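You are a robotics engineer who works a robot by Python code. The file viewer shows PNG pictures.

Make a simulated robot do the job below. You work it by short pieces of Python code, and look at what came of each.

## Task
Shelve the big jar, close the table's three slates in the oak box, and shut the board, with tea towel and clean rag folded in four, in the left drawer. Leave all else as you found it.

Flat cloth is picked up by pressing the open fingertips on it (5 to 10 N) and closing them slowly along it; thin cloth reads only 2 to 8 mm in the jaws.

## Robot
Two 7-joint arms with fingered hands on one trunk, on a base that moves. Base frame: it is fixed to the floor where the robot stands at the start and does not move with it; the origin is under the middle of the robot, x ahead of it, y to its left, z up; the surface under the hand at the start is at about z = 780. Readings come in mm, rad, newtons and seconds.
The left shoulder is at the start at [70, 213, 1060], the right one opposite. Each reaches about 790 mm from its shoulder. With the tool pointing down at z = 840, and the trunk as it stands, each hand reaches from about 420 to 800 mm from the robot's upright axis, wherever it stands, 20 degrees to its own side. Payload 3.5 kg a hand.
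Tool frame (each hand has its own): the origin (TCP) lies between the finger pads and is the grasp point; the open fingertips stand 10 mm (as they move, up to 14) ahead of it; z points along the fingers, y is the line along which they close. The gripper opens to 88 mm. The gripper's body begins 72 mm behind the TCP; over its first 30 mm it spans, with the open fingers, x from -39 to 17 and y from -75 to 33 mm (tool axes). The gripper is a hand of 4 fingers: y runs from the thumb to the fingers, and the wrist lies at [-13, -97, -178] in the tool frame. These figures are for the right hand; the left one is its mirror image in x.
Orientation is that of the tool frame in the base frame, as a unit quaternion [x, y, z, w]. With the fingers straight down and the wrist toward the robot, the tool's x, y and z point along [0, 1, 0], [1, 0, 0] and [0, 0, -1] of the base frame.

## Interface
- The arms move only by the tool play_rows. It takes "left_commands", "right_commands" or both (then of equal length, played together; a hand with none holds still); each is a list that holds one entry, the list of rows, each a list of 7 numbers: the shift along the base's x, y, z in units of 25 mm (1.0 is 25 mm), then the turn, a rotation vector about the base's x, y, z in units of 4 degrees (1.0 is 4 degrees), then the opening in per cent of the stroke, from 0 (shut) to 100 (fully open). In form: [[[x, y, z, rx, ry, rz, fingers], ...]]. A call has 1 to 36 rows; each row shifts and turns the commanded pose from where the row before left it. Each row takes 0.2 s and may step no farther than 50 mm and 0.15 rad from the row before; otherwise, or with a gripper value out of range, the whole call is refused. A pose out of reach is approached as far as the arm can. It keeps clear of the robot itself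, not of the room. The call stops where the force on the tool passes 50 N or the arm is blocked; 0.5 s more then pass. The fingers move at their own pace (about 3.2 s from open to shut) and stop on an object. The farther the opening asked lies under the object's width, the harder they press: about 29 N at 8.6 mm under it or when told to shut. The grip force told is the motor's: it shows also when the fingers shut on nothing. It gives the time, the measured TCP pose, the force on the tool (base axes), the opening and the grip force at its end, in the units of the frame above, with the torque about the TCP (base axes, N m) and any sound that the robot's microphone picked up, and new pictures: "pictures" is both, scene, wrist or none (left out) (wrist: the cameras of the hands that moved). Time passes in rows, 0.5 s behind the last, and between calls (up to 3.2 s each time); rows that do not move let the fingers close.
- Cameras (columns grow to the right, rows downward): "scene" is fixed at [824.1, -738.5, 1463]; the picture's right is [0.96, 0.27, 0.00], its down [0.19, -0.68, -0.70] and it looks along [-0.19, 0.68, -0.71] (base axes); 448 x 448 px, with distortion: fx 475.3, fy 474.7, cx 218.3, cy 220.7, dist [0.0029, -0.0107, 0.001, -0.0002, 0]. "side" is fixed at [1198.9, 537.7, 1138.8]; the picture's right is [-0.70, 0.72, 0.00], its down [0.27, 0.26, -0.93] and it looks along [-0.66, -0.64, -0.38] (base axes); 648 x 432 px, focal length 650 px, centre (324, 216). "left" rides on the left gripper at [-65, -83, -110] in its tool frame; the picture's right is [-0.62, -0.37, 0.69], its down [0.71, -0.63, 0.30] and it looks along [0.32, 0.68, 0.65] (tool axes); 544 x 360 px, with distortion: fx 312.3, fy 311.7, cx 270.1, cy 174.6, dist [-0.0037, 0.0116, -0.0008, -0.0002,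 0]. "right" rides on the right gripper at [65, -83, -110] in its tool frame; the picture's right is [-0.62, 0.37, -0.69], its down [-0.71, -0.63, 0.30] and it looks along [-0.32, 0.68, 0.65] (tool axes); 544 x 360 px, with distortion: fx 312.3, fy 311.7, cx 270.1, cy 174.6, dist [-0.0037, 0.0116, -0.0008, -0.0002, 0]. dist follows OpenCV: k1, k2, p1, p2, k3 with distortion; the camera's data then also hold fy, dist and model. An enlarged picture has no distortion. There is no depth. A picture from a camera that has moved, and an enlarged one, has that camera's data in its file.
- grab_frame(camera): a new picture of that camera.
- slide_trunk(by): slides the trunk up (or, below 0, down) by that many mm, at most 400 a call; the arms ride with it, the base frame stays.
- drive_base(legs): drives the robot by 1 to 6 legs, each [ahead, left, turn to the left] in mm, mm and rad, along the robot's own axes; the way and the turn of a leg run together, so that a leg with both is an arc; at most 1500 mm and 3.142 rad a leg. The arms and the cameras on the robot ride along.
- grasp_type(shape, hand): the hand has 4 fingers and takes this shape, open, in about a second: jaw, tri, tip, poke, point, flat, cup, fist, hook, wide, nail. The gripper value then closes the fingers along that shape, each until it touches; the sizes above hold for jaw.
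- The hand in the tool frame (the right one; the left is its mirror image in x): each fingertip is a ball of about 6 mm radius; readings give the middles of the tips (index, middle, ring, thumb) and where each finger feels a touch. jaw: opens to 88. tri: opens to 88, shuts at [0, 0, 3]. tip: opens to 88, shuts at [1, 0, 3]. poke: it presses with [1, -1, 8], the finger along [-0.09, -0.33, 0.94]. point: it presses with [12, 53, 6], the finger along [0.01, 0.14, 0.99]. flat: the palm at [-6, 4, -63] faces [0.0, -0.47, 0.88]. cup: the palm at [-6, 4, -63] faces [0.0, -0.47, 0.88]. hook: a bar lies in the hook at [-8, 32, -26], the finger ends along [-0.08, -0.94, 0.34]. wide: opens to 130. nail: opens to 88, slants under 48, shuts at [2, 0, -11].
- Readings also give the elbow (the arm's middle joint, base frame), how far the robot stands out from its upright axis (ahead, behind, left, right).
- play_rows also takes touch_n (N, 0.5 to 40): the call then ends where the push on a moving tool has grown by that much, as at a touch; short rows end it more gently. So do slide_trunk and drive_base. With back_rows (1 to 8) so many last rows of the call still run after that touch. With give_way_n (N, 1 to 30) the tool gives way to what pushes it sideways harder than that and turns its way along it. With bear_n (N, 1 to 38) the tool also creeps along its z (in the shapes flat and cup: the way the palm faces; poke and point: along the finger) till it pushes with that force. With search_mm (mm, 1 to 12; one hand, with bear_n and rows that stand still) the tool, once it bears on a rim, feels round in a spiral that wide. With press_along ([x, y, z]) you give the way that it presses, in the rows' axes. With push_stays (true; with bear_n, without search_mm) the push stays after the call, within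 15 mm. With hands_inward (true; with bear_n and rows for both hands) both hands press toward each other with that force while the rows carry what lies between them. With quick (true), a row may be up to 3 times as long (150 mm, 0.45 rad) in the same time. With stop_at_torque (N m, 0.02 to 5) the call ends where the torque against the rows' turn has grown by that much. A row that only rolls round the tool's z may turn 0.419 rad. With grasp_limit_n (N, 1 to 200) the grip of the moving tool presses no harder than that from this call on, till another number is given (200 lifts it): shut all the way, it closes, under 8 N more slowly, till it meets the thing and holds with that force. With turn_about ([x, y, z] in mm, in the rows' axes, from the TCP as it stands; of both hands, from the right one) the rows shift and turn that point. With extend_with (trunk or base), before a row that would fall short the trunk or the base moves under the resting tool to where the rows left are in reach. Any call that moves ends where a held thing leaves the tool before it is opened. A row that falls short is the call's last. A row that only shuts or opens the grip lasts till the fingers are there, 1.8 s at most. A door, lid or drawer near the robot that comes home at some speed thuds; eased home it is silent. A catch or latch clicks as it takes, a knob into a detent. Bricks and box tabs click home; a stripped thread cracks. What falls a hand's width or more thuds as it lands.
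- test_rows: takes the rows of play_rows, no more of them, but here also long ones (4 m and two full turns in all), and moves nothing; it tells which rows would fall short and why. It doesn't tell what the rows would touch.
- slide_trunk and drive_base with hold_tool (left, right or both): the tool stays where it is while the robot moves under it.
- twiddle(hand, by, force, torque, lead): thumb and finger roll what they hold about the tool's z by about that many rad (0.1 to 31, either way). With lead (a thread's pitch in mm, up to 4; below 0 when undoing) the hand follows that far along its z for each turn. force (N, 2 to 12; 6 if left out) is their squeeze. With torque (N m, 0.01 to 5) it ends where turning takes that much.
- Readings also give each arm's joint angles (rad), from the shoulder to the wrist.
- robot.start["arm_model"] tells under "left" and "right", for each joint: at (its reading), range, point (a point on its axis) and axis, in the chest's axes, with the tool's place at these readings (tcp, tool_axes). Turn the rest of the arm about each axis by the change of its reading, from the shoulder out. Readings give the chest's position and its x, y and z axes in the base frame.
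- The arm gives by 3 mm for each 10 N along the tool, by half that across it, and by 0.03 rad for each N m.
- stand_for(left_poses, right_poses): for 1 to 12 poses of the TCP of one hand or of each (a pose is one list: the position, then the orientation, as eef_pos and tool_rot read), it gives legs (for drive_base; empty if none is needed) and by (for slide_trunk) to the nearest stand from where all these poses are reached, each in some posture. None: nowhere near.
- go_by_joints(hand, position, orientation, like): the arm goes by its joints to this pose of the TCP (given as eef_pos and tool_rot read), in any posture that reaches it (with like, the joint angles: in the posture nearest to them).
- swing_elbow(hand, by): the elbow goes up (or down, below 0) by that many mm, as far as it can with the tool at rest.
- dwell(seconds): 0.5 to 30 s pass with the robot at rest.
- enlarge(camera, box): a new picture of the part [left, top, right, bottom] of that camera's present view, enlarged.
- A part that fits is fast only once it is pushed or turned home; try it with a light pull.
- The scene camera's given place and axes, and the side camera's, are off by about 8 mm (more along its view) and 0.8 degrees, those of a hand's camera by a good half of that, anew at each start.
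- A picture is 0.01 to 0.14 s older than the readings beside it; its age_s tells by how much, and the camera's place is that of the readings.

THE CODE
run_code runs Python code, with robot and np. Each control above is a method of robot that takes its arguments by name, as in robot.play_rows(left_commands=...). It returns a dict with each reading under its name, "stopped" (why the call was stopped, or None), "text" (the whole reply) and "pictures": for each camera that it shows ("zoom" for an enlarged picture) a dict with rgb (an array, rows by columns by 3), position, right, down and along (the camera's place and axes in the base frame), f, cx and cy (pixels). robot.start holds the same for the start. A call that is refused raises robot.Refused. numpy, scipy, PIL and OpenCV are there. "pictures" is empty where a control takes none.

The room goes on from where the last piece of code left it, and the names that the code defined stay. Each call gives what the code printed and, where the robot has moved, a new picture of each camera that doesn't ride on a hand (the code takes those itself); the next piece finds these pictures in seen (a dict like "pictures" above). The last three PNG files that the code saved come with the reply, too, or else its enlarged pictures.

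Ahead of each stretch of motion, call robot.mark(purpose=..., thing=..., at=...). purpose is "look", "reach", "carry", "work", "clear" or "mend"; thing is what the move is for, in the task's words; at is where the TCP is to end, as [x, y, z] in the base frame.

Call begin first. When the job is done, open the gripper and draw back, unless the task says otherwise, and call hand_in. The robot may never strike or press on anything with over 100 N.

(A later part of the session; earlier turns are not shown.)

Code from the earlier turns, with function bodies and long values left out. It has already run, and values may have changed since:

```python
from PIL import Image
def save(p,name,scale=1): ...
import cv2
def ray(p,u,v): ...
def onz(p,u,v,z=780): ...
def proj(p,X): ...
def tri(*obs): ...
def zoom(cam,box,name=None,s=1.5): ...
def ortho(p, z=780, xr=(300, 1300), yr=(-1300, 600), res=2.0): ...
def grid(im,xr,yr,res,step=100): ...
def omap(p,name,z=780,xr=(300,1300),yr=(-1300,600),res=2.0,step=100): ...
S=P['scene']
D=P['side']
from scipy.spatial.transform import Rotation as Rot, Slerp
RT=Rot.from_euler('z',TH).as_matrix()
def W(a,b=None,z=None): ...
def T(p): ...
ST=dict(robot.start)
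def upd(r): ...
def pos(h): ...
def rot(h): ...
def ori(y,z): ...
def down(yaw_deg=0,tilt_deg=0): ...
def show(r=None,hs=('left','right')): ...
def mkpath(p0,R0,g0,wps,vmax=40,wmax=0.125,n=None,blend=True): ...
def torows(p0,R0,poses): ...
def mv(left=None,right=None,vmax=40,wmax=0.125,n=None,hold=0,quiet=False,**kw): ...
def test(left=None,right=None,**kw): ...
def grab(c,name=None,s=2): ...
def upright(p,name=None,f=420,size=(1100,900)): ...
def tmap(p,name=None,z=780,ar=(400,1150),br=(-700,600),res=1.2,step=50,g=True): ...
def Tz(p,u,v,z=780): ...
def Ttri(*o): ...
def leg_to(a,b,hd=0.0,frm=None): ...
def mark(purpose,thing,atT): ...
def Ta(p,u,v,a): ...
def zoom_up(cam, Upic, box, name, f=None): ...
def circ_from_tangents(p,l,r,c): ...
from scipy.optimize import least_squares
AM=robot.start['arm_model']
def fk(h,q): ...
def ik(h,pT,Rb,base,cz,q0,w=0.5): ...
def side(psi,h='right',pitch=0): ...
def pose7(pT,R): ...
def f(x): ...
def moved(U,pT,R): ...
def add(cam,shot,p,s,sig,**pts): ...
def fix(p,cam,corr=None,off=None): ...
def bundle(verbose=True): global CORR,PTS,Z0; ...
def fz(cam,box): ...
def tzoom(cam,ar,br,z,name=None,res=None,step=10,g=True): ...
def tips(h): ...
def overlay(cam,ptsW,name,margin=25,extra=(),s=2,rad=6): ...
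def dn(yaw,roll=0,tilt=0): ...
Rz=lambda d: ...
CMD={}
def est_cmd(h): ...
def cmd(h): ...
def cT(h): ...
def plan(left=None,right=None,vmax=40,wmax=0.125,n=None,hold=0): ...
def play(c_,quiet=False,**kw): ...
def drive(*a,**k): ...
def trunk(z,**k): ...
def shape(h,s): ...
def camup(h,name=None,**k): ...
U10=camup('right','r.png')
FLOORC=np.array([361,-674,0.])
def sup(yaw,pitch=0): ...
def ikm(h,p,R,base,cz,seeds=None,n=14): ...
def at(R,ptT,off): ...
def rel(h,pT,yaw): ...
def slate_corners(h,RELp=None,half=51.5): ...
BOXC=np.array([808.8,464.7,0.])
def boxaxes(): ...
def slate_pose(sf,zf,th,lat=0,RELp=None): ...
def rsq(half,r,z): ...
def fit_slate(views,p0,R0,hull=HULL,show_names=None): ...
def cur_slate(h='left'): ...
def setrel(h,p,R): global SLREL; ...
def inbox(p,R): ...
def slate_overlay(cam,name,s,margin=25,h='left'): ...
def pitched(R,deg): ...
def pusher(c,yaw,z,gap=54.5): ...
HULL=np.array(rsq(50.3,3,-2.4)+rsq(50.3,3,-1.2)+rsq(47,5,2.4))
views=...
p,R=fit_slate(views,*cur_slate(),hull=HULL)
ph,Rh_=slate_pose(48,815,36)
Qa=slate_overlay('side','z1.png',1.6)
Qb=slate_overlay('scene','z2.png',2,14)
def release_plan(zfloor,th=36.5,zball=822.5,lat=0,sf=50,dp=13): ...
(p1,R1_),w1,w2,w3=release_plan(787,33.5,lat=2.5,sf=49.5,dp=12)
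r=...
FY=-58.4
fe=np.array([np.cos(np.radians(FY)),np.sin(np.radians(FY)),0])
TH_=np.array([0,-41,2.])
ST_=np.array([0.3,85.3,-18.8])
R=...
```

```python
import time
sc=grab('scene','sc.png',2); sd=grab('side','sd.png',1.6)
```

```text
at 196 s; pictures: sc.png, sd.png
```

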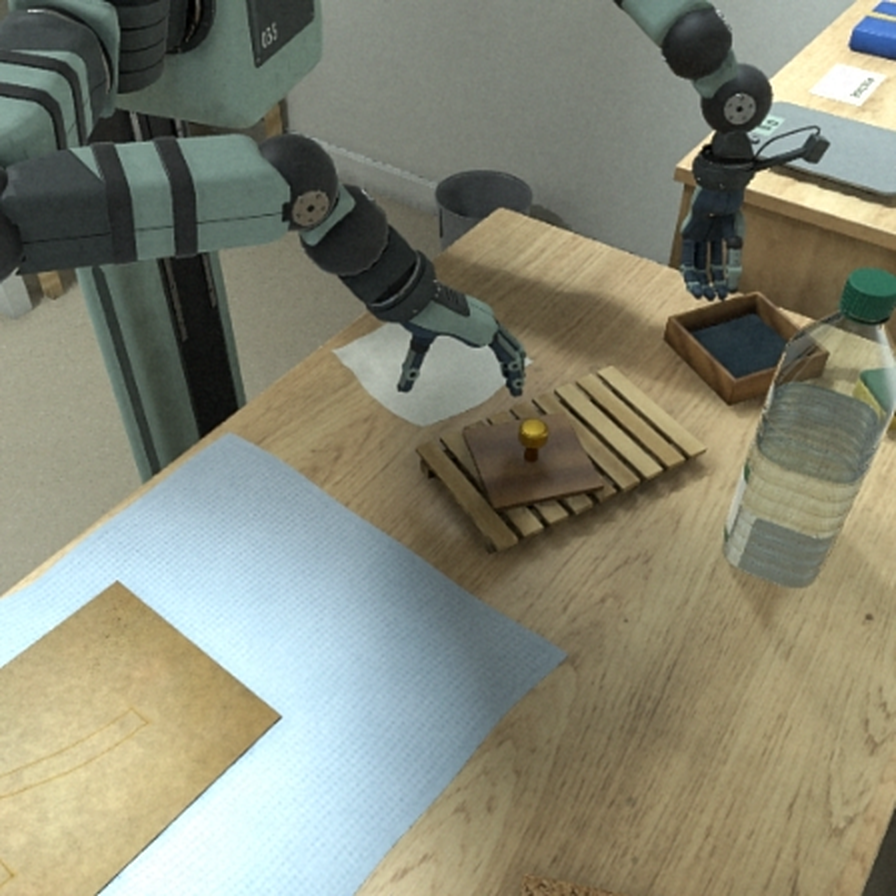

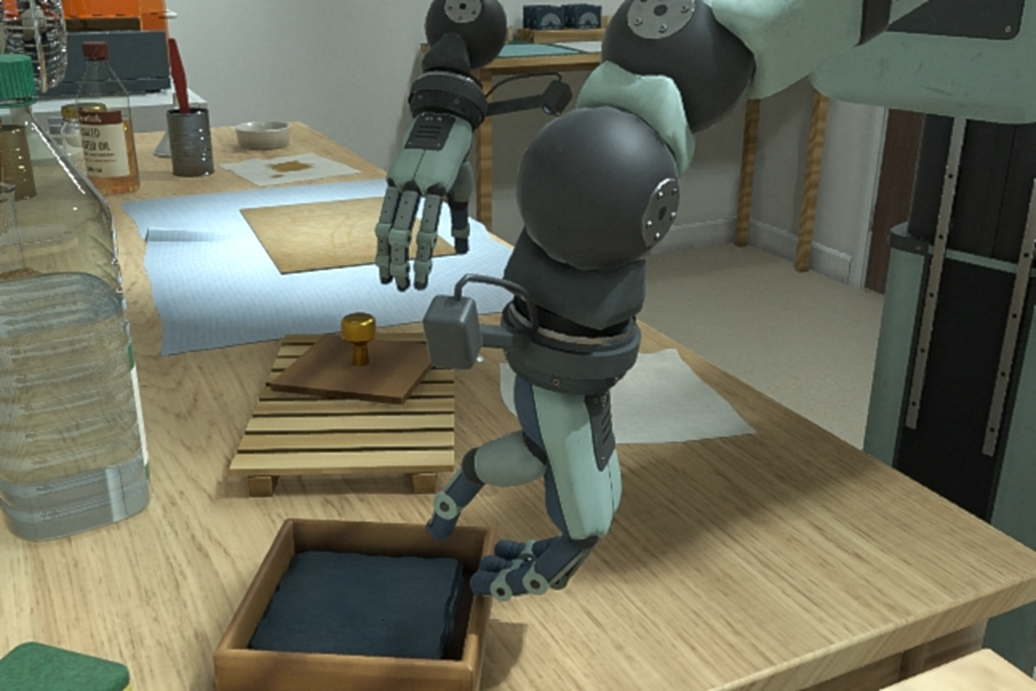

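```python
Rm=Slerp([0,1],Rot.concatenate([w3[0][1],down(-56)]))([0.5])[0]
print(np.degrees((down(-56)*w3[0][1].inv()).as_rotvec()), T(w3[0][0]))
for nm,R in [('mid',Rm)]:
    M=RT.T@R.as_matrix(); print(nm,M[:,1].round(2),M[:,2].round(2))
Lw=w3+[(W(650,480,895),Rm,55),(W(561,455,880),down(-56),80)]
Rw_=[(W(600,207,880),down(98),100)]
test(left=Lw,right=Rw_)
q=np.array(ST['left_joint angles']); 
for p,R,g in mkpath(*cmd('left'),25,Lw)[::3]:
    q,e,el,wr=ik('left',T(p),R,(178,271,0.298),1160,q); print(T(p).round(0),q,e,el,wr)
print(AM['left']['range'])
```

```text
[-20.16  63.06 154.43] [741.66 508.58 874.26]
mid [-0.61 -0.71 -0.35] [ 0.51 -0.02 -0.86]
26 rows: left hand would fall short: row 16, 17, 18, 19, 20, 21, 22, 23, 24, 25, 26 (row 16: joint 5, 7 at its end (1 is at the shoulder); short by 8.0 mm and 0.122 rad; another posture of the arm reaches the last pose; with extend_with the robot looks for a place from which the rows are in reach)
left fingertips at the last pose, as now bent (base frame): [[682.0, 217.0, 878.0], [695.0, 220.0, 878.0], [709.0, 223.0, 881.0], [678.0, 252.0, 879.0]]
right fingertips at the last pose, as now bent (base frame): [[640.0, 36.0, 877.0], [654.0, 35.0, 876.0], [669.0, 31.0, 879.0], [625.0, -61.0, 878.0]]
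[757. 500. 853.] [ 1.8  -0.04  0.51  0.97  0.47 -0.74  1.89] 0.0 [ 467.  554. 1205.] [ 709.  538. 1046.]
[724. 503. 878.] [ 1.91  0.08  0.64  1.19  0.58 -0.7   2.12] 0.0 [ 452.  583. 1238.] [ 683.  543. 1073.]
[701. 496. 883.] [ 1.91  0.17  0.77  1.28  0.67 -0.68  2.43] 0.0 [ 443.  605. 1239.] [ 668.  540. 1079.]
[678. 489. 889.] [ 1.89  0.27  0.91  1.38  0.74 -0.63  2.76] 0.0 [ 432.  630. 1235.] [ 651.  540. 1083.]
[655. 481. 894.] [ 1.71  0.42  1.29  1.44  1.02 -0.46  2.98] 0.0 [ 419.  666. 1193.] [ 631.  542. 1086.]
[632. 475. 892.] [ 1.32  0.43  1.95  1.28  1.45 -0.15  2.98] 29.7 [ 412.  668. 1101.] [ 629.  562. 1068.]
[610. 469. 888.] [ 1.25  0.35  2.03  0.95  1.45 -0.18  2.98] 90.0 [ 421.  648. 1083.] [ 652.  594. 1029.]
[587. 462. 884.] [ 1.36 -0.05  2.55  0.05  1.45  0.39  2.93] 124.5 [ 469.  549. 1124.] [ 691.  552. 1024.]
[565. 456. 881.] [1.27 0.06 2.55 0.05 1.45 0.24 2.98] 158.1 [ 456.  580. 1098.] [667. 607. 978.]
[[-1.15192, 2.96706], [-0.40143, 2.56563], [-2.56563, 2.56563], [0.03491, 2.51327], [-1.46608, 1.46608], [-2.00713, 2.00713], [-3.00197, 3.00197]]
at 196 s; pictures: scene, side
```

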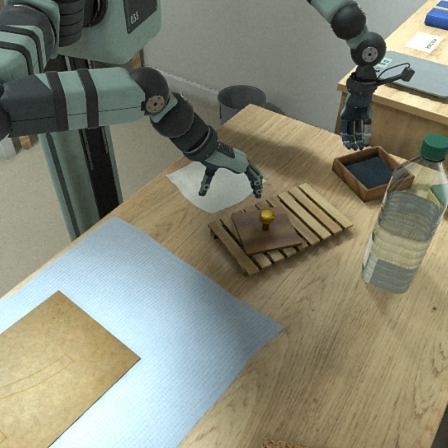

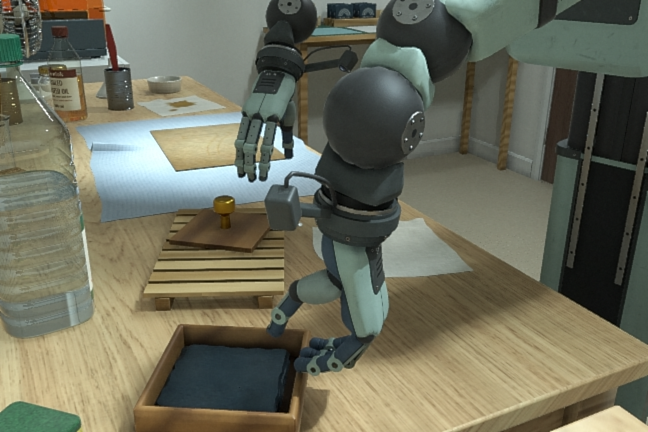

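```python
print(ikm('left',(561,455,880),down(-56),(178,271,0.298),1160))
M=RT.T@w3[0][1].as_matrix(); print(M[:,1],M[:,2])
Lw=w3+[(W(655,495,890),down(50,0),55),(W(561,455,880),down(-56),80)]
test(left=Lw,right=Rw_,wmax=0.14)
q=np.array(ST['left_joint angles']); 
for p,R,g in mkpath(*cmd('left'),25,Lw,wmax=0.14)[::2]:
    q,e,el,wr=ik('left',T(p),R,(178,271,0.298),1160,q); 
    low=min(T(p+R.apply(o))[2] for o in [(0,50,9),(0,-50,9),(39,57,-72),(-20,57,-72),(0,62,-30)])
    print(T(p).round(0),q,e,el,wr,'cam',T(p+R.apply([-65,-83,-110])).round(0),round(low))
```

```text
(0.4832700000000001, array([ 1.78,  0.73,  1.09,  2.03,  0.55,  0.  , -1.58]), 0.0, array([ 352.,  732., 1196.]), array([ 517.,  542., 1058.]))
[-0.52  0.46 -0.72] [ 0.5  -0.52 -0.69]
28 rows: every row is in reach
left fingertips at the last pose, as now bent (base frame): [[682.0, 217.0, 879.0], [696.0, 220.0, 879.0], [710.0, 222.0, 882.0], [679.0, 252.0, 880.0]]
right fingertips at the last pose, as now bent (base frame): [[639.0, 36.0, 877.0], [653.0, 35.0, 876.0], [668.0, 31.0, 879.0], [623.0, -61.0, 878.0]]
[757. 500. 853.] [ 1.8  -0.04  0.51  0.96  0.47 -0.74  1.89] 0.0 [ 467.  554. 1204.] [ 709.  538. 1046.] cam [789. 565. 987.] 811
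[733. 507. 876.] [ 1.94 -0.03  0.47  1.16  0.48 -0.69  1.79] 0.0 [ 458.  555. 1244.] [ 689.  534. 1072.] cam [ 774.  554. 1015.] 836
[718. 505. 878.] [ 2.01 -0.12  0.39  1.24  0.48 -0.65  1.64] 0.0 [ 456.  531. 1261.] [ 680.  512. 1077.] cam [ 767.  521. 1022.] 843
[704. 503. 881.] [ 2.07 -0.21  0.33  1.34  0.47 -0.57  1.49] 0.0 [ 453.  504. 1276.] [ 665.  490. 1080.] cam [ 753.  486. 1024.] 851
[690. 501. 884.] [ 2.14 -0.3   0.29  1.45  0.46 -0.48  1.35] 0.0 [ 447.  476. 1289.] [ 647.  469. 1079.] cam [ 732.  453. 1022.] 859
[676. 498. 886.] [ 2.2  -0.38  0.28  1.57  0.48 -0.36  1.21] 0.0 [ 439.  451. 1299.] [ 624.  450. 1076.] cam [ 704.  423. 1016.] 868
[662. 496. 889.] [ 2.23 -0.38  0.37  1.67  0.62 -0.18  1.  ] 0.0 [ 434.  447. 1305.] [ 597.  435. 1071.] cam [ 670.  399. 1006.] 877
[648. 492. 889.] [ 2.28 -0.38  0.38  1.82  0.57  0.01  0.84] 0.0 [ 427.  444. 1317.] [ 568.  437. 1067.] cam [630. 388. 999.] 880
[634. 486. 888.] [ 2.32 -0.33  0.36  1.95  0.42  0.21  0.6 ] 0.0 [ 421.  459. 1330.] [ 542.  454. 1066.] cam [589. 391. 998.] 879
[620. 480. 886.] [ 2.34 -0.25  0.3   2.04  0.22  0.35  0.27] 0.0 [ 417.  482. 1338.] [ 523.  475. 1064.] cam [551. 401. 996.] 877
[606. 474. 885.] [ 2.33 -0.15  0.23  2.09 -0.02  0.41 -0.14] 0.0 [ 414.  512. 1341.] [ 511.  495. 1063.] cam [518. 417. 995.] 876
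[592. 468. 883.] [ 2.31 -0.06  0.17  2.1  -0.24  0.35 -0.55] 0.0 [ 412.  542. 1338.] [ 506.  514. 1061.] cam [492. 437. 993.] 874
[578. 462. 882.] [ 2.28  0.01  0.12  2.09 -0.4   0.22 -0.88] 0.0 [ 411.  563. 1332.] [ 508.  530. 1060.] cam [473. 459. 992.] 873
[564. 456. 880.] [ 2.26  0.03  0.08  2.05 -0.51  0.04 -1.14] 0.0 [ 413.  573. 1326.] [ 515.  541. 1058.] cam [462. 482. 990.] 871
at 196 s; pictures: scene, side
```

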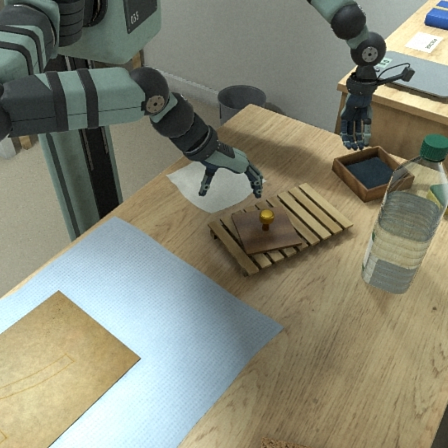

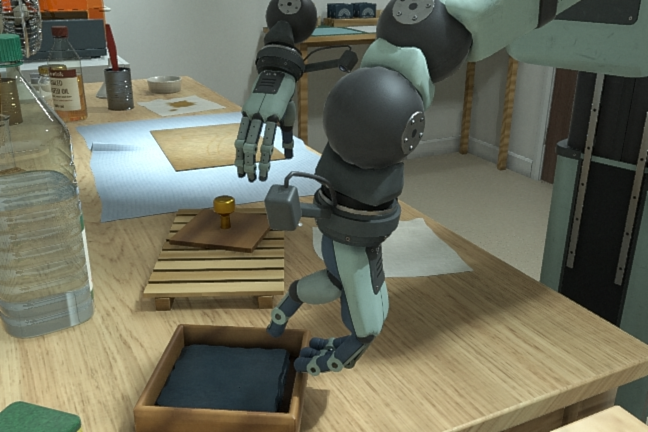

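```python
mark('clear','slate in the oak box',(561,455,880))
r=mv(left=Lw,right=Rw_,wmax=0.14)
```

```text
left joints allow a turn about the tool's z of: [2.094, -1.396] | right joints allow a turn about the tool's z of: [1.047, -0.873]
left T [560.7 455.5 882.3] y [ 0.56 -0.83 -0.  ] z [ 0.  0. -1.] F [0.2 0.1 0.1] w 69.2 g 0.0 elb [ 396.  627. 1316.] q [ 2.24  0.24  0.28  2.08 -0.26 -0.02 -1.3 ]
right T [598.9 205.9 879.3] y [-0.14  0.99  0.  ] z [-0.  0. -1.] F [ 0.2 -0.5 -0.2] w 85.7 g 0.1 elb [ 513. -126. 1130.] q [ 1.32  1.2   1.71  2.12  0.97 -0.19 -2.05]
t 201.8 base T [178. 271.] hd 0.298 chest z 1159.3
at 202 s; pictures: scene, side
```

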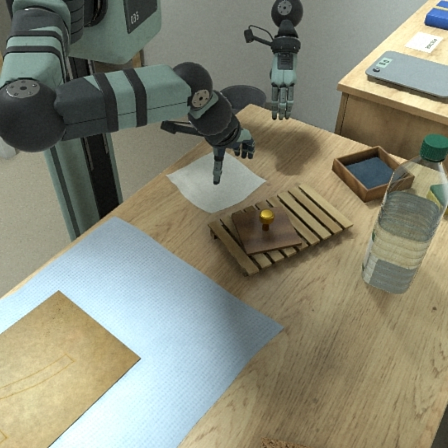

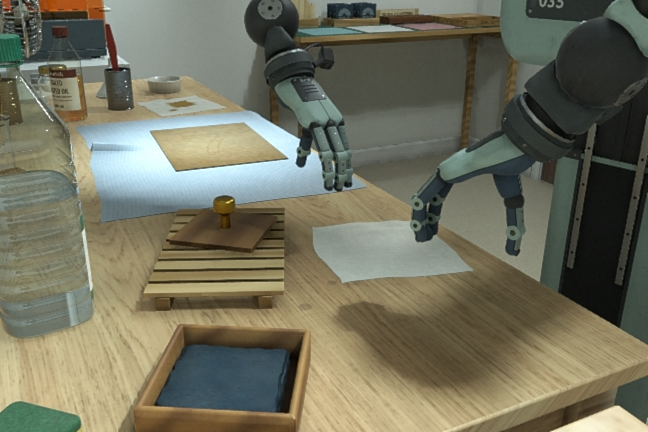

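```python
mark('mend','fallen slate',(300,-621,880))
r=drive((-60,-200,0.26),(-90,-790,0.26))
UL=camup('left','ul.png'); UR=camup('right','ur.png')
for U_,n in((UL,'l'),(UR,'r')): print(n,proj(U_,W(FLOORC)).round(0))
```

```text
left T [ 306.3 -600.5  882.5] y [ 0.53 -0.85  0.  ] z [ 0.  0. -1.] F [-0.   0.1  0. ] w 69.2 g 0.0 elb [ 147. -424. 1317.] q [ 2.24  0.25  0.28  2.08 -0.26 -0.02 -1.3 ]
right T [ 337.3 -851.2  879.4] y [-0.11  0.99 -0.  ] z [-0. -0. -1.] F [-0.3 -0.5  0.1] w 85.7 g 0.1 elb [  241. -1181.  1130.] q [ 1.32  1.19  1.71  2.12  0.97 -0.18 -2.05]
t 207.9 base T [ -76. -774.] hd 0.271 chest z 1159.1
stands out [460.0, 260.0, 340.0, 540.0]
l [[558. 785.]]
r [[543. 726.]]
at 208 s; pictures: scene, side, ul.png, ur.png
```

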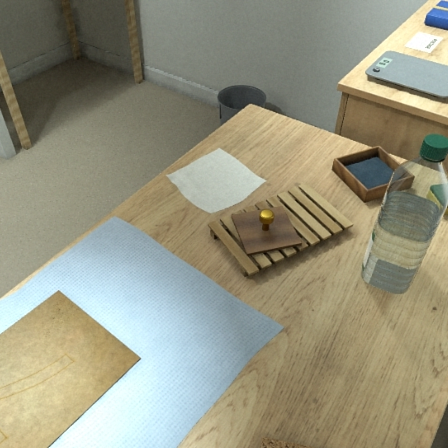

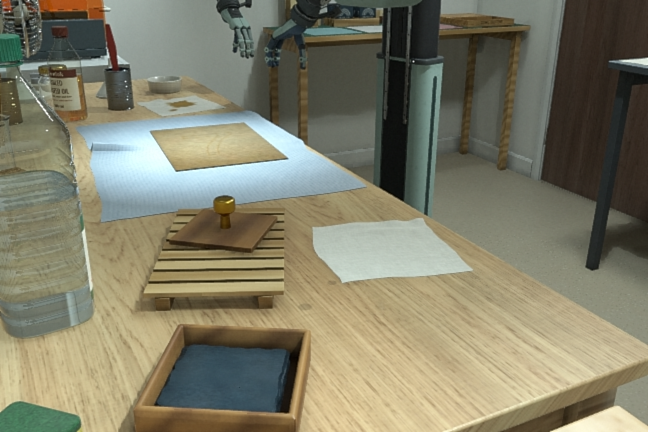

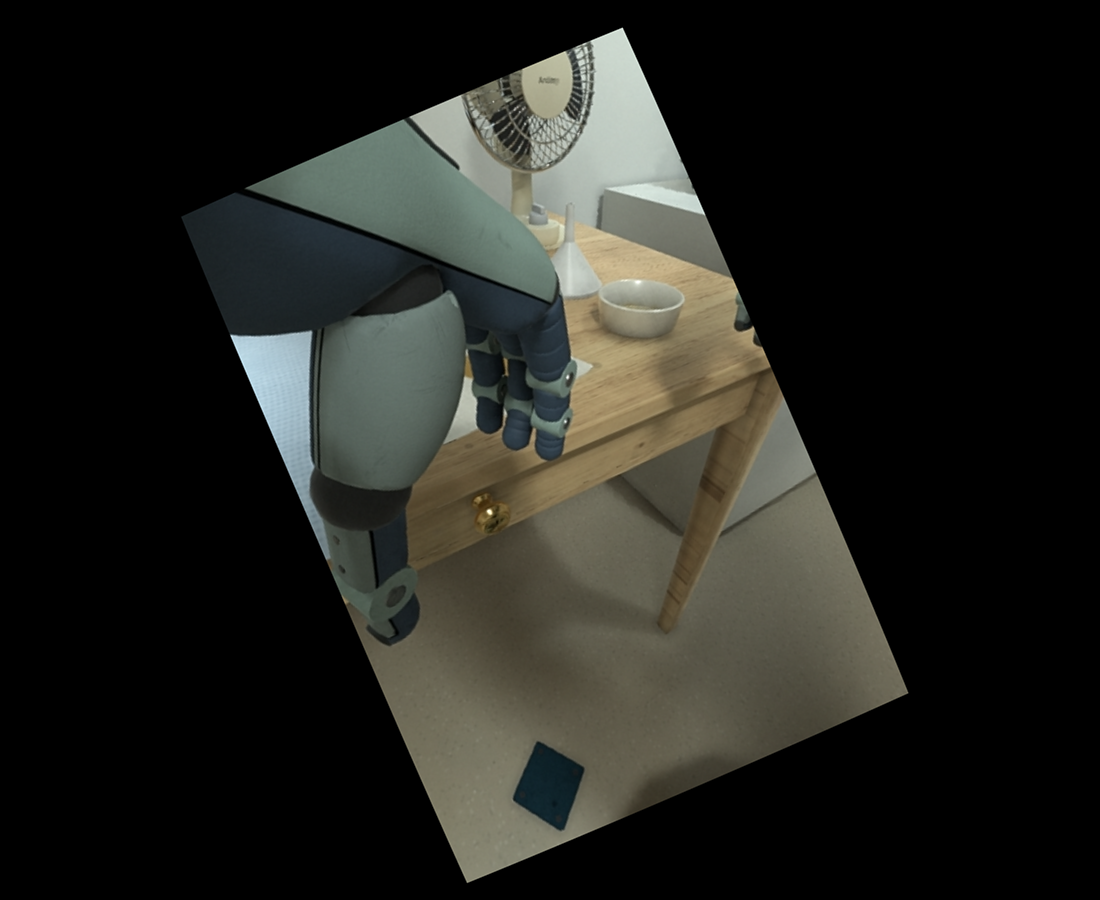

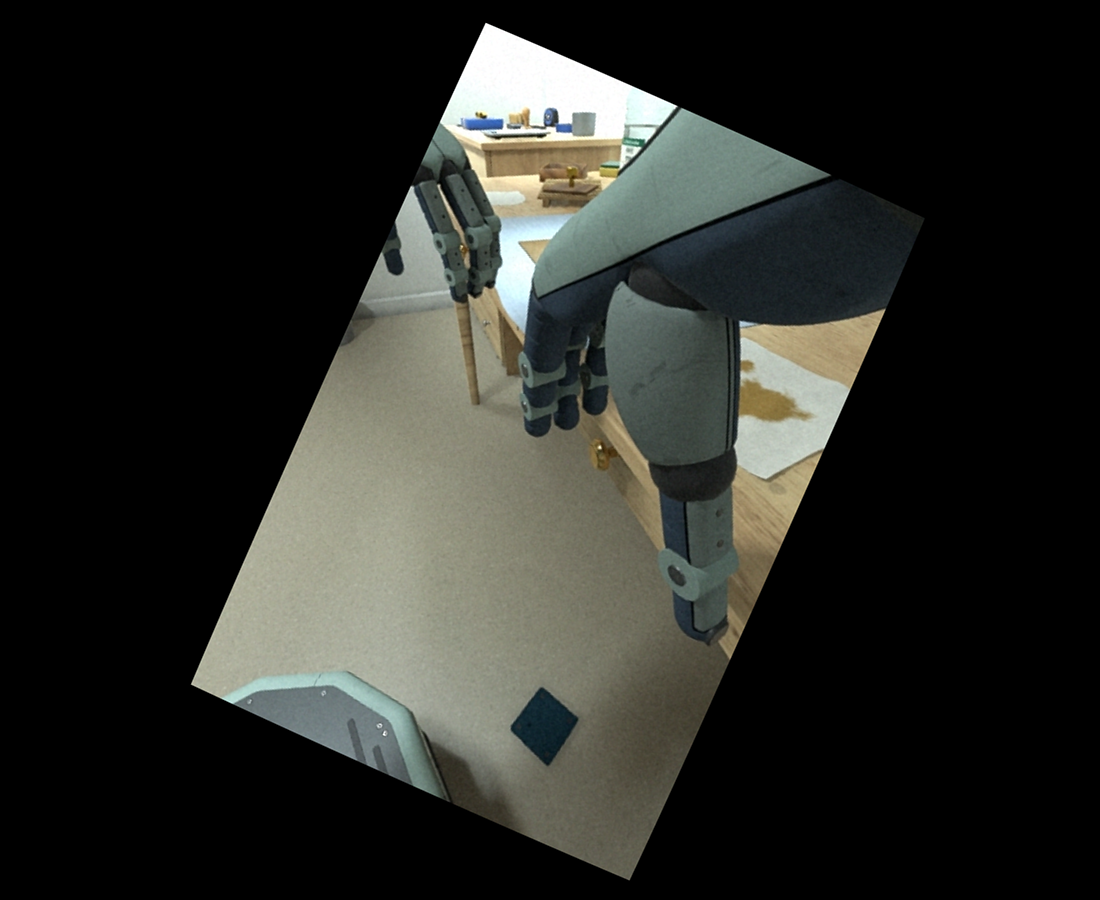

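```python
print(Ttri((UL,492,518),(UR,598,455)))
for u,v in [(770,368),(600,443),(440,510)]: print('edge',Tz(UL,u,v,777))
for u,v in [(640,505),(730,660)]: print('edge r',Tz(UR,u,v,777))
for h in('left','right'):
    q=np.array(ST[h+'_joint angles']); b=(-76,-774,0.271)
    Rc=Rot.from_euler('z',b[2]).as_matrix()
    print(h,[ (Rc@x+[b[0],b[1],1159]).round(0) for x in fk(h,q)[2]])
for u,v in [(540,742),(584,768),(563,830),(513,798)]: print(Tz(UL,u,v,3))
for u,v in [(541,687),(579,719),(548,765),(511,727)]: print(Tz(UR,u,v,3))
for u,v in [(345,672),(412,710),(450,800)]: print('base',Tz(UR,u,v,200),Tz(UR,u,v,100))
```

```text
(array([ 439.9, -647.5,  698.8]), [2.4, 2.4])
edge [ 407.8 -936.8  777. ]
edge [ 403.5 -728.   777. ]
edge [ 403.8 -599.4  777. ]
edge r [ 402.  -783.9  777. ]
edge r [ 395.4 -888.4  777. ]
left [array([ -50., -616., 1159.]), array([ -68., -551., 1159.]), array([  -9., -512., 1213.]), array([ 148., -424., 1317.]), array([ 239., -476., 1120.]), array([ 264., -513., 1063.]), array([ 282., -541., 1019.])]
right [array([  28., -896., 1159.]), array([  46., -961., 1159.]), array([   98., -1032.,  1151.]), array([  244., -1180.,  1130.]), array([ 353., -986., 1120.]), array([ 360., -947., 1059.]), array([ 357., -914., 1015.])]
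[ 435.9 -679.6    3. ]
[ 355.8 -729.4    3. ]
[ 302.9 -647.3    3. ]
[ 387.4 -593.5    3. ]
[ 379.5 -603.1    3. ]
[ 434.7 -686.7    3. ]
[ 349.2 -739.4    3. ]
[ 298.4 -654.9    3. ]
base [  37.4 -533.7  200. ] [   6.3 -481.9  100. ]
base [ 145.  -634.6  200. ] [ 127.5 -595.5  100. ]
base [ 186.9 -773.1  200. ] [ 174.7 -751.6  100. ]
at 208 s; pictures: none, as the robot has not moved
```

```python
FLOORC=np.array([368.,-667,0]); BS=(-76,-774,0.271)
RS=down(FY+154,5)
for cz in (450,480,520):
    print('cz',cz)
    q=np.array(ST['right_joint angles'])
    print(' R',ik('right',T(at(RS,FLOORC+57*fe+[0,0,6],ST_)),RS,BS,cz,q))
    q=np.array(ST['left_joint angles'])
    for ang,tl in[(0,9),(30,20),(65,35)]:
        R=down(FY,tl); a_=np.radians(ang)
        tp=FLOORC+51*fe+108*(-fe*np.cos(a_)+np.array([0,0,np.sin(a_)]))+[0,0,6]
        s=ik('left',T(at(R,tp,TH_)),R,BS,cz,q); q=s[0]; print(' L',s)
test(left=[(W(306,-600,775),down(FY,9),80)],right=[(W(312,-851,775),RS,100)])
```

```text
cz 450
 R (array([ 1.01,  0.75,  1.53,  1.33,  0.59, -0.29, -2.46]), 0.0, array([  286., -1082.,   325.]), array([ 430., -909.,  149.]))
 L (array([ 1.59,  0.13,  0.35,  1.51, -0.45,  0.04, -1.42]), 0.0, array([ 208., -445.,  431.]), array([ 305., -541.,  175.]))
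 L (array([ 1.67,  0.24,  0.37,  1.64, -0.6 ,  0.04, -1.5 ]), 0.0, array([ 196., -416.,  453.]), array([ 297., -527.,  210.]))
 L (array([ 1.62,  0.28,  0.46,  1.61, -0.78,  0.02, -1.56]), 0.0, array([ 191., -408.,  439.]), array([ 303., -538.,  219.]))
cz 480
 R (array([ 0.97,  0.69,  1.5 ,  1.21,  0.54, -0.33, -2.5 ]), 0.0, array([  285., -1067.,   340.]), array([ 430., -909.,  149.]))
 L (array([ 1.49,  0.12,  0.34,  1.4 , -0.46,  0.02, -1.43]), 0.0, array([ 206., -450.,  431.]), array([ 305., -541.,  175.]))
 L (array([ 1.57,  0.22,  0.37,  1.54, -0.62,  0.03, -1.52]), 0.0, array([ 197., -421.,  455.]), array([ 297., -527.,  210.]))
 L (array([ 1.52,  0.26,  0.46,  1.52, -0.81, -0.  , -1.57]), 0.0, array([ 192., -414.,  441.]), array([ 303., -538.,  219.]))
cz 520
 R (array([ 0.92,  0.59,  1.45,  1.01,  0.47, -0.42, -2.54]), 0.0, array([  282., -1041.,   359.]), array([ 430., -909.,  149.]))
 L (array([ 1.35,  0.09,  0.35,  1.23, -0.48, -0.02, -1.44]), 0.0, array([ 199., -458.,  431.]), array([ 305., -541.,  175.]))
 L (array([ 1.44,  0.19,  0.37,  1.39, -0.65, -0.  , -1.52]), 0.0, array([ 195., -430.,  456.]), array([ 297., -527.,  210.]))
 L (array([ 1.39,  0.22,  0.46,  1.36, -0.84, -0.04, -1.56]), 0.0, array([ 189., -425.,  444.]), array([ 303., -538.,  219.]))
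4 rows: every row is in reach
left fingertips at the last pose, as now bent (base frame): [[84.0, -711.0, 778.0], [99.0, -708.0, 778.0], [112.0, -706.0, 782.0], [74.0, -630.0, 766.0]]
right fingertips at the last pose, as now bent (base frame): [[7.0, -859.0, 777.0], [21.0, -861.0, 776.0], [36.0, -865.0, 779.0], [-13.0, -956.0, 770.0]]
at 208 s; pictures: scene, side
```

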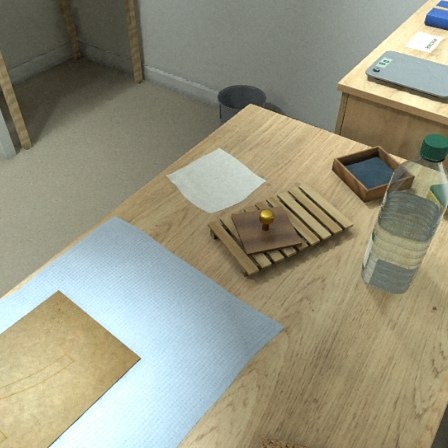

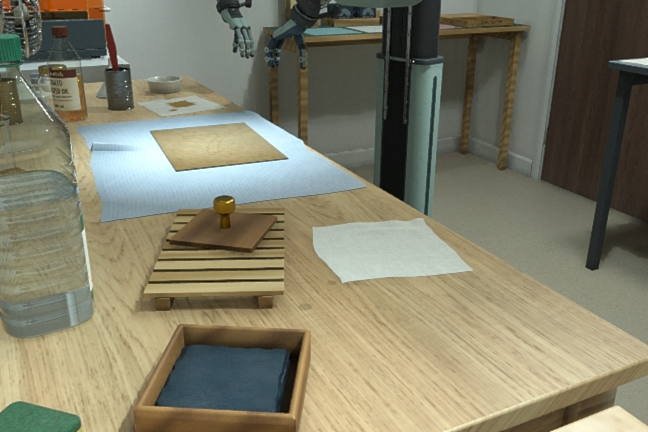

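```python
mark('mend','fallen slate',(306,-600,100))
r=mv(left=[(W(306,-600,785),down(FY,9),80)],right=[(W(312,-851,785),RS,100)])
shape('right','flat')
trunk(ST['chest position'][2]-400)
if not ST['stopped']: trunk(480)
UL=camup('left','ul.png'); UR=camup('right','ur.png')
```

```text
left joints allow a turn about the tool's z of: [2.094, -1.047] | right joints allow a turn about the tool's z of: [1.396, -0.873]
left T [ 306.  -601.2  784.7] y [ 0.52 -0.84  0.15] z [ 0.08 -0.13 -0.99] F [-0.2  0.2  0.2] w 69.2 g 0.0 elb [ 175. -393. 1209.] q [ 1.84  0.33  0.24  1.89 -0.48  0.06 -1.57]
right T [ 311.8 -852.4  784.6] y [-0.1   0.99  0.09] z [-0.01  0.09 -1.  ] F [0.4 0.  0.4] w 85.7 g 0.0 elb [  227. -1186.  1096.] q [ 1.08  1.21  1.55  2.04  0.62 -0.1  -2.29]
t 209.2 base T [ -76. -774.] hd 0.271 chest z 1159.3
right T [ 311.5 -852.4  785. ] y [-0.1   0.99  0.09] z [-0.01  0.09 -1.  ] F [0.3 0.  0.4] w 80.6 g 0.2 elb [  226. -1187.  1096.] q [ 1.08  1.21  1.55  2.04  0.63 -0.1  -2.29]
t 210.1 base T [ -76. -774.] hd 0.271 chest z 1159.2
left T [ 305.3 -601.   385.8] y [ 0.52 -0.84  0.15] z [ 0.08 -0.13 -0.99] F [-0.   0.3  0.1] w 69.2 g 0.1 elb [ 174. -390.  809.] q [ 1.85  0.33  0.25  1.89 -0.47  0.06 -1.57]
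right T [ 311.3 -852.3  385.5] y [-0.1   0.99  0.09] z [-0.01  0.09 -1.  ] F [ 0.1 -0.5  0.4] w 0.0 g 0.1 elb [  225. -1187.   693.] q [ 1.05  1.21  1.59  2.04  0.64 -0.1  -2.29]
t 215.3 base T [ -76. -774.] hd 0.271 chest z 758.7
left T [ 305.3 -600.3  106.6] y [ 0.52 -0.84  0.15] z [ 0.08 -0.13 -0.99] F [0.1 0.1 0. ] w 69.2 g 0.1 elb [ 174. -390.  530.] q [ 1.85  0.34  0.25  1.89 -0.47  0.06 -1.57]
right T [ 310.6 -852.4  106.5] y [-0.1   0.99  0.09] z [-0.01  0.09 -1.  ] F [ 0.5 -0.4  0.2] w 0.0 g 0.0 elb [  226. -1187.   415.] q [ 1.05  1.2   1.59  2.03  0.64 -0.1  -2.29]
t 218.9 base T [ -76. -774.] hd 0.271 chest z 479.9
at 219 s; pictures: scene, side, ul.png, ur.png
```

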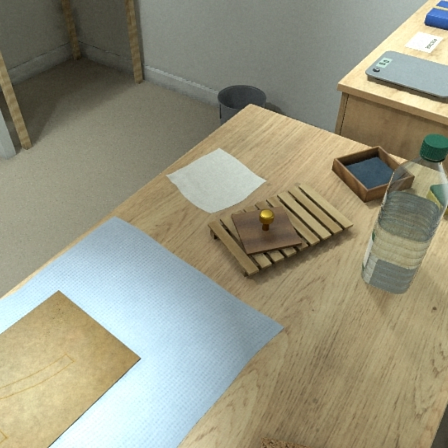

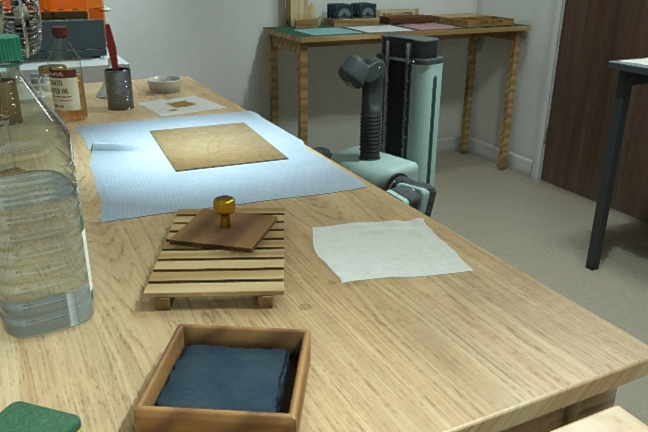

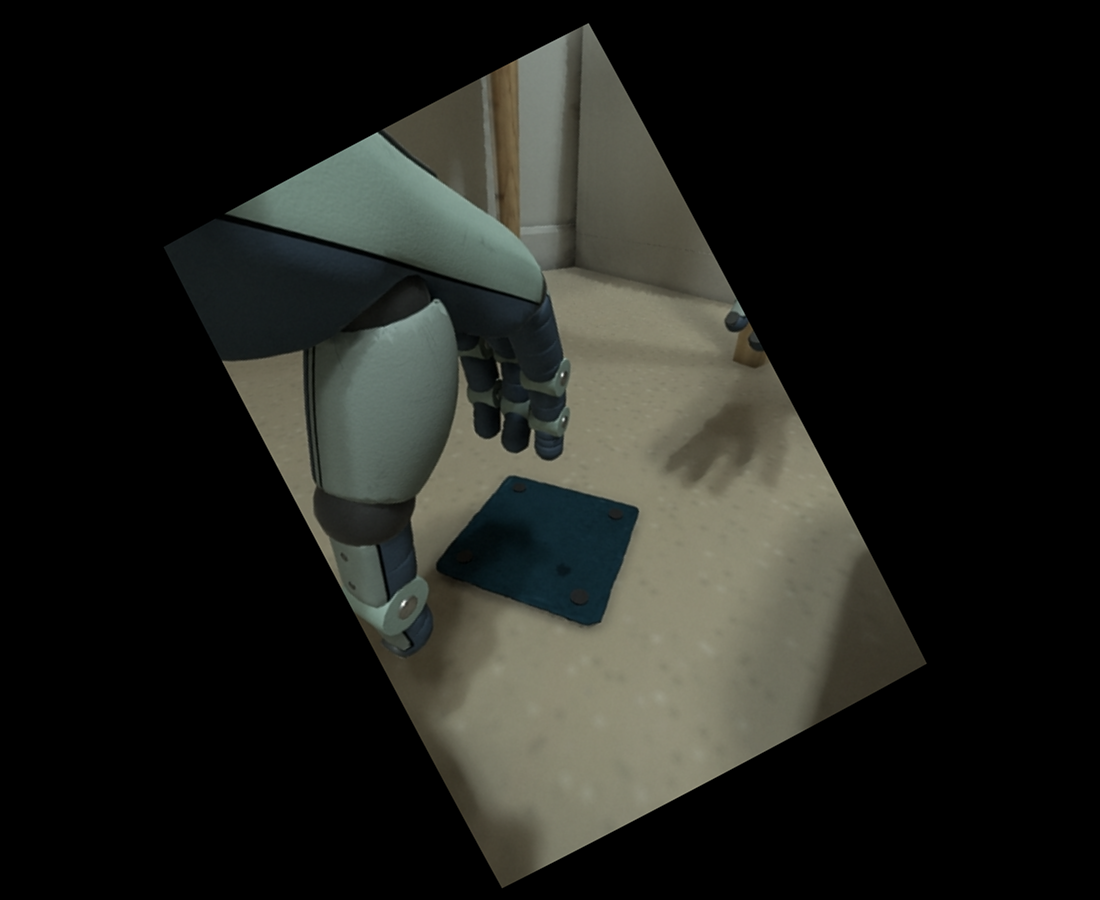

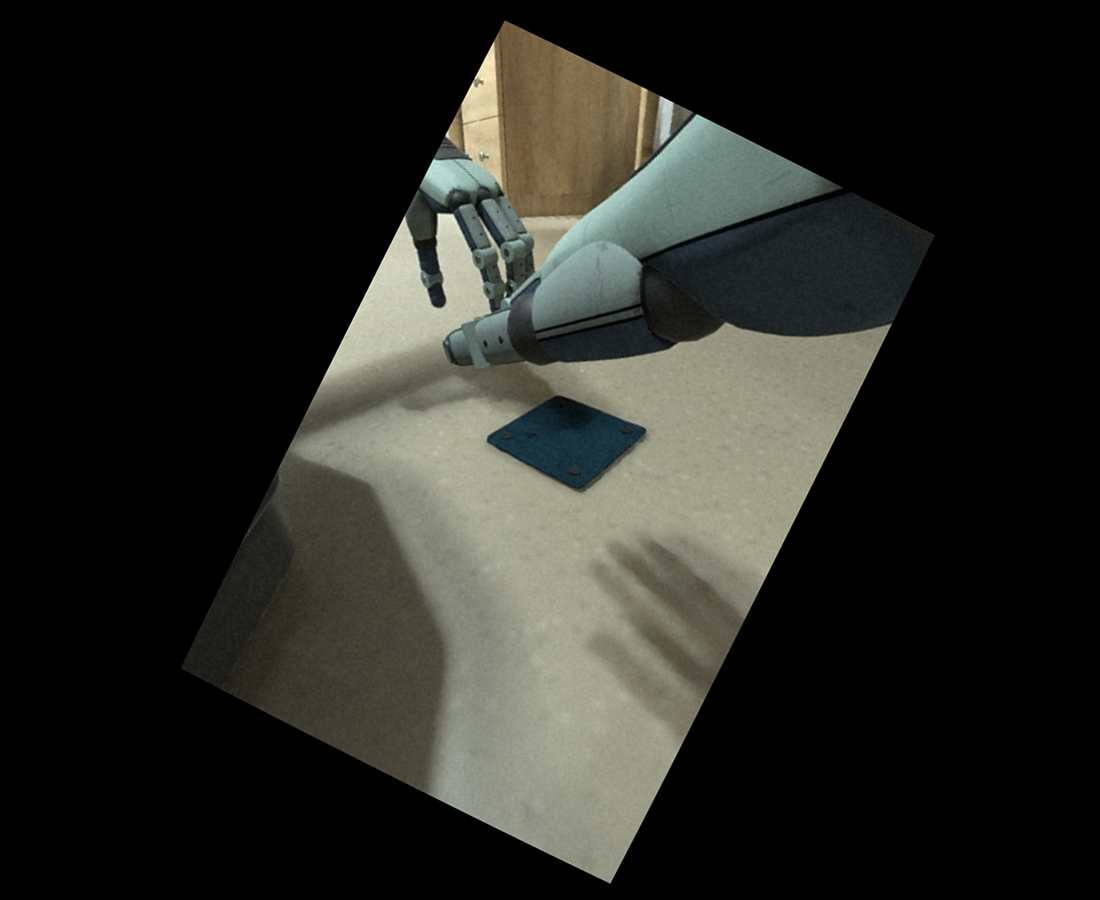

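```python
print(ST['right_fingertips'],ST['left_fingertips'])
for a_,b_ in [((519,488),(627,430)),((616,514),(575,470)),((580,597),(507,436))]:
    print(Ttri((UL,)+a_,(UR,)+b_))
pl=tzoom('left',(280,460),(-760,-580),4.9,'fl.png',step=20)
pr=tzoom('right',(280,460),(-760,-580),4.9,'fr.png',step=20)
```

```text
[[10.0, 80.8, -20.9], [-9.6, 88.9, -16.2], [-27.2, 82.4, -20.9], [34.6, 47.4, -39.2]] [[-5.0, 40.9, 2.7], [9.3, 40.8, 2.7], [22.9, 42.3, 1.0], [1.9, -42.1, 1.7]]
(array([ 420.2, -675.1,    0.7]), [0.5, 0.5])
(array([ 356.1, -714. ,    1.1]), [1.3, 1.3])
(array([ 316.5, -651.4,    1.5]), [1.6, 1.6])
at 219 s; pictures: fl.png, fr.png
```

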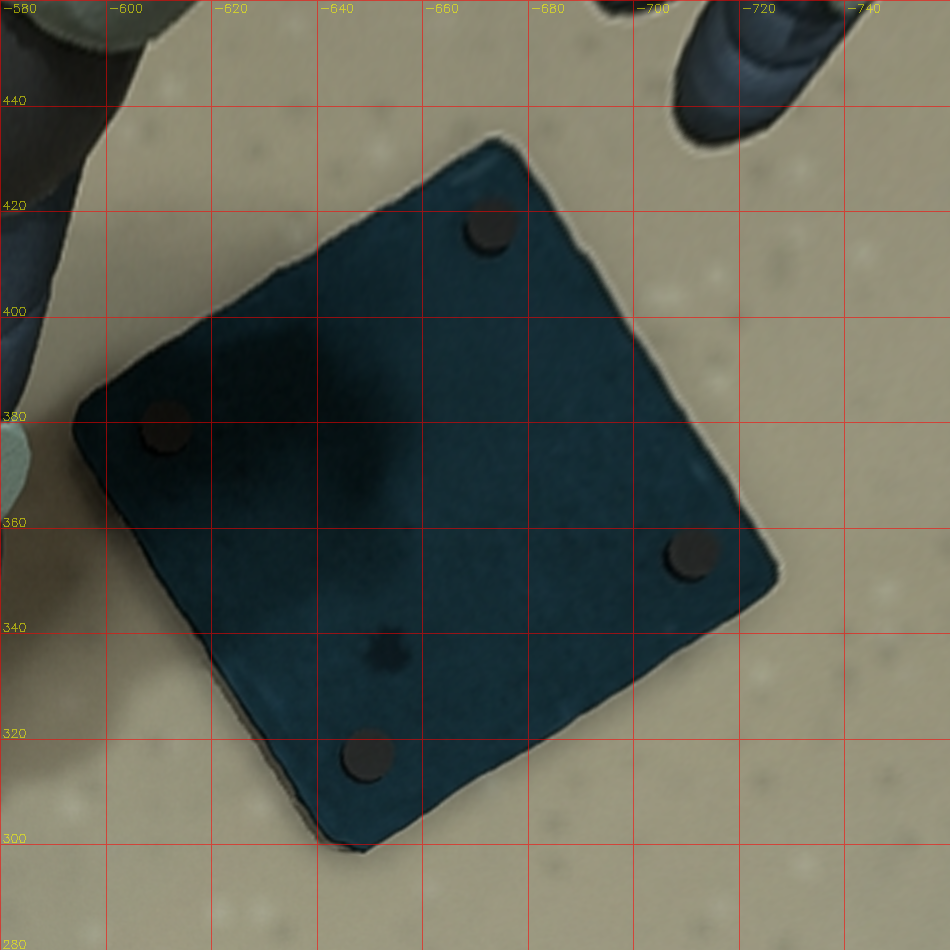

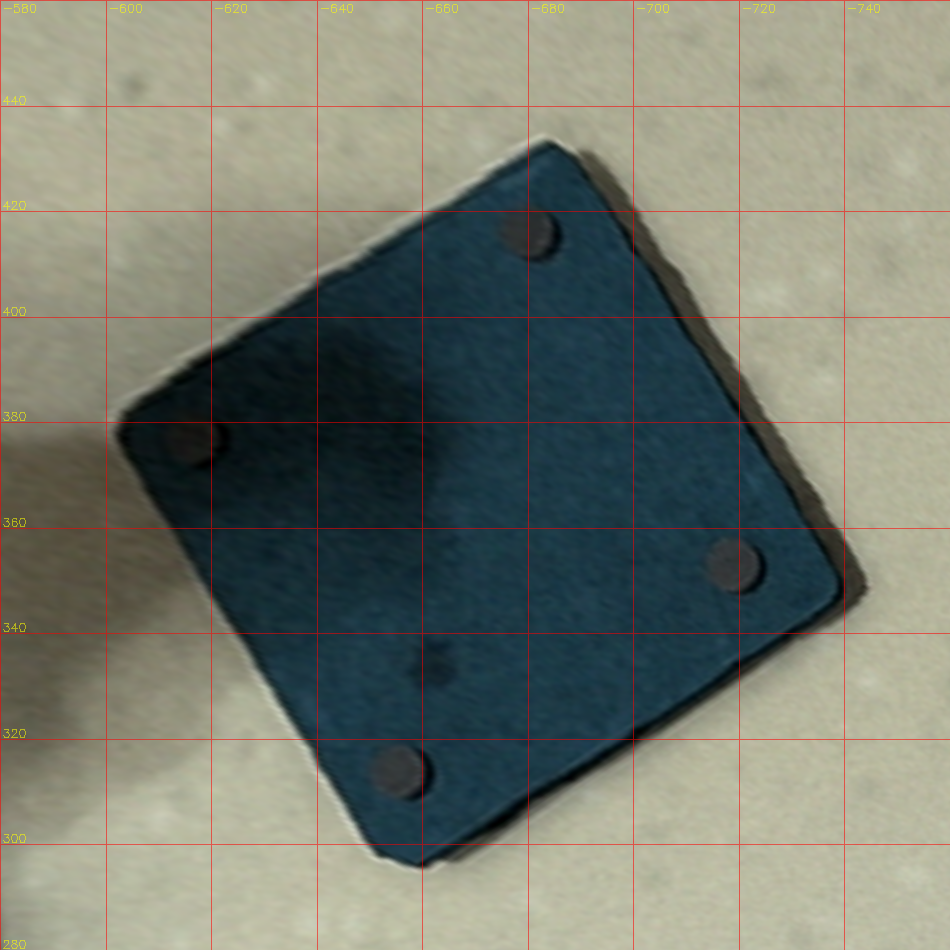

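```python
tl=tips('left')
for cam,nm in(('left','t1.png'),('right','t2.png')):
    base=grab(cam); uv=proj(fix(base,cam),[tl[3]])[0]; m=34 if cam=='left' else 16
    h_,w_=base['rgb'].shape[:2]
    box=[int(max(0,uv[0]-m)),int(max(0,uv[1]-m)),int(min(w_,uv[0]+m)),int(min(h_,uv[1]+m))]
    p=fz(cam,box); U_=upright(p,nm,f=420*(9 if cam=='left' else 20),size=(800,800)); print(cam,uv,box,T(p['position']).round(0))
RS_opts=[]
ti=np.array(ST['right_fingertips'])
def fS(x):
    R=dn(x[0],x[1],5); d=T(R.apply(ti[0]-ti[1])); return [d[2],d@fe]
s=least_squares(fS,[96,0]); print(s.x); RS=dn(s.x[0],s.x[1],5)
ST_=(ti[0]+ti[1])/2
for nm,o in [('ring',ti[2]),('thumb',ti[3]),('cam',[65,-83,-110]),('wrist',[-13,-97,-178]),('tcp',[0,0,0])]: print(nm,T(RS.apply(np.array(o)-ST_)).round(0))
```

```text
left [325.39 315.36] [291, 281, 359, 349] [ 205. -552.  196.]
right [336.51  53.64] [320, 37, 352, 69] [ 256. -953.  208.]
[ 99.62 -11.47]
ring [27.  1.  8.]
thumb [-31. -44.  10.]
cam [ -51. -185.   62.]
wrist [  14. -195.  142.]
tcp [ 18. -81. -25.]
at 219 s; pictures: t1.png, t2.png
```

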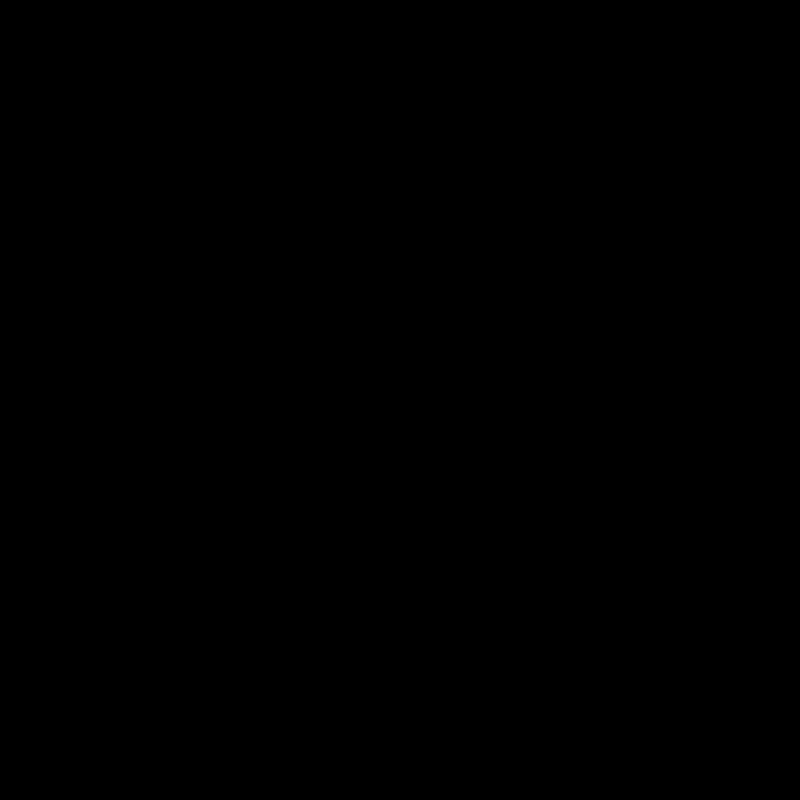

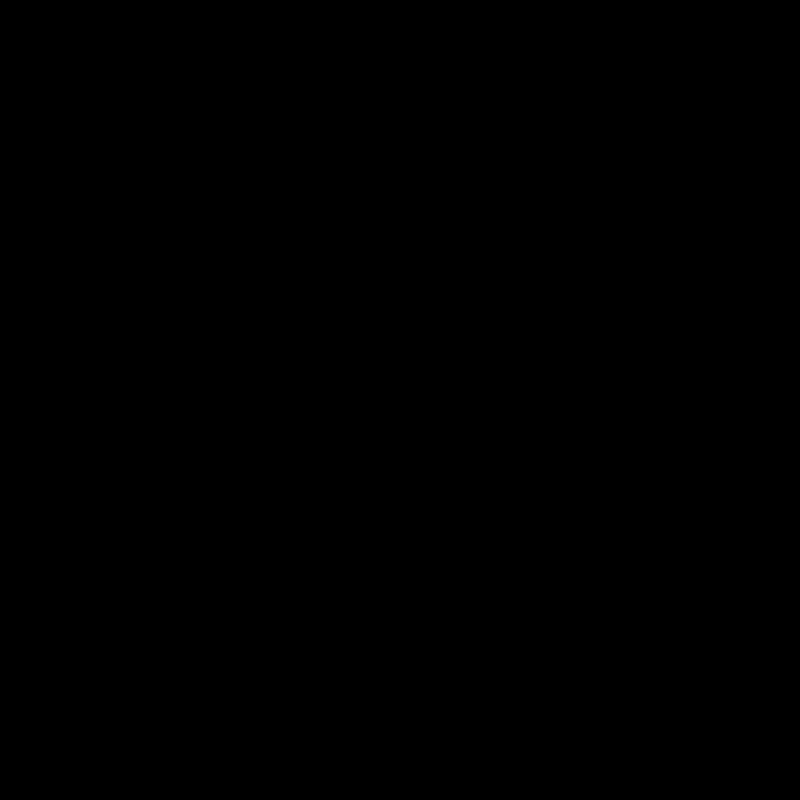

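```python
def look(cam,X,name=None,mm=60,size=800,gain=1.0,marks=(),balls=()):
    base=fix(grab(cam) if cam in('left','right') else (S if cam=='scene' else D),cam)
    X=np.array(X,float); al=X-base['position']; dist=np.linalg.norm(al); al/=dist
    rt=np.cross(al,[0,0,1.])
    if np.linalg.norm(rt)<0.2: rt=W(0,-1,0); rt=rt-al*(al@rt)
    rt/=np.linalg.norm(rt); dn_=np.cross(al,rt)
    uv=proj(base,[X+rt*sx*mm/2+dn_*sy*mm/2 for sx in(-1,1) for sy in(-1,1)]); h,w=base['rgb'].shape[:2]
    lo=np.clip(uv.min(0)-2,0,[w-20,h-20]); hi=np.clip(uv.max(0)+2,lo+20,[w,h])
    p=fz(cam,[int(lo[0]),int(lo[1]),int(hi[0]),int(hi[1])]); f=size*dist/mm
    u,v=np.meshgrid(np.arange(size),np.arange(size))
    d=al+((u-size/2)/f)[...,None]*rt+((v-size/2)/f)[...,None]*dn_
    m=proj(p,p['position']+d.reshape(-1,3)*100).reshape(size,size,2).astype(np.float32)
    im=cv2.remap(p['rgb'],m[...,0],m[...,1],cv2.INTER_CUBIC)
    if gain!=1: im=(255*(im/255.)**(1/gain)).astype(np.uint8)
    q=dict(rgb=im,position=p['position'],right=rt,down=dn_,along=al,f=f,cx=size/2,cy=size/2)
    im=im.copy()
    for Y in marks:
        a,b=proj(q,Y)[0]; cv2.drawMarker(im,(int(round(a)),int(round(b))),(0,255,0),cv2.MARKER_CROSS,14,1)
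    for Y in balls:
        a,b=proj(q,Y)[0]; cv2.circle(im,(int(round(a)),int(round(b))),int(round(6*f/np.linalg.norm(Y-p['position']))),(255,0,0),1,cv2.LINE_AA)
    if name: Image.fromarray(im).save(name)
    return q
a_=look('left',tl[3],'t1.png',45,gain=1.4,balls=[tl[3]]); b_=look('right',tl[3],'t2.png',110,gain=1.4,balls=tl)
```

```text
at 219 s; pictures: t1.png, t2.png
```

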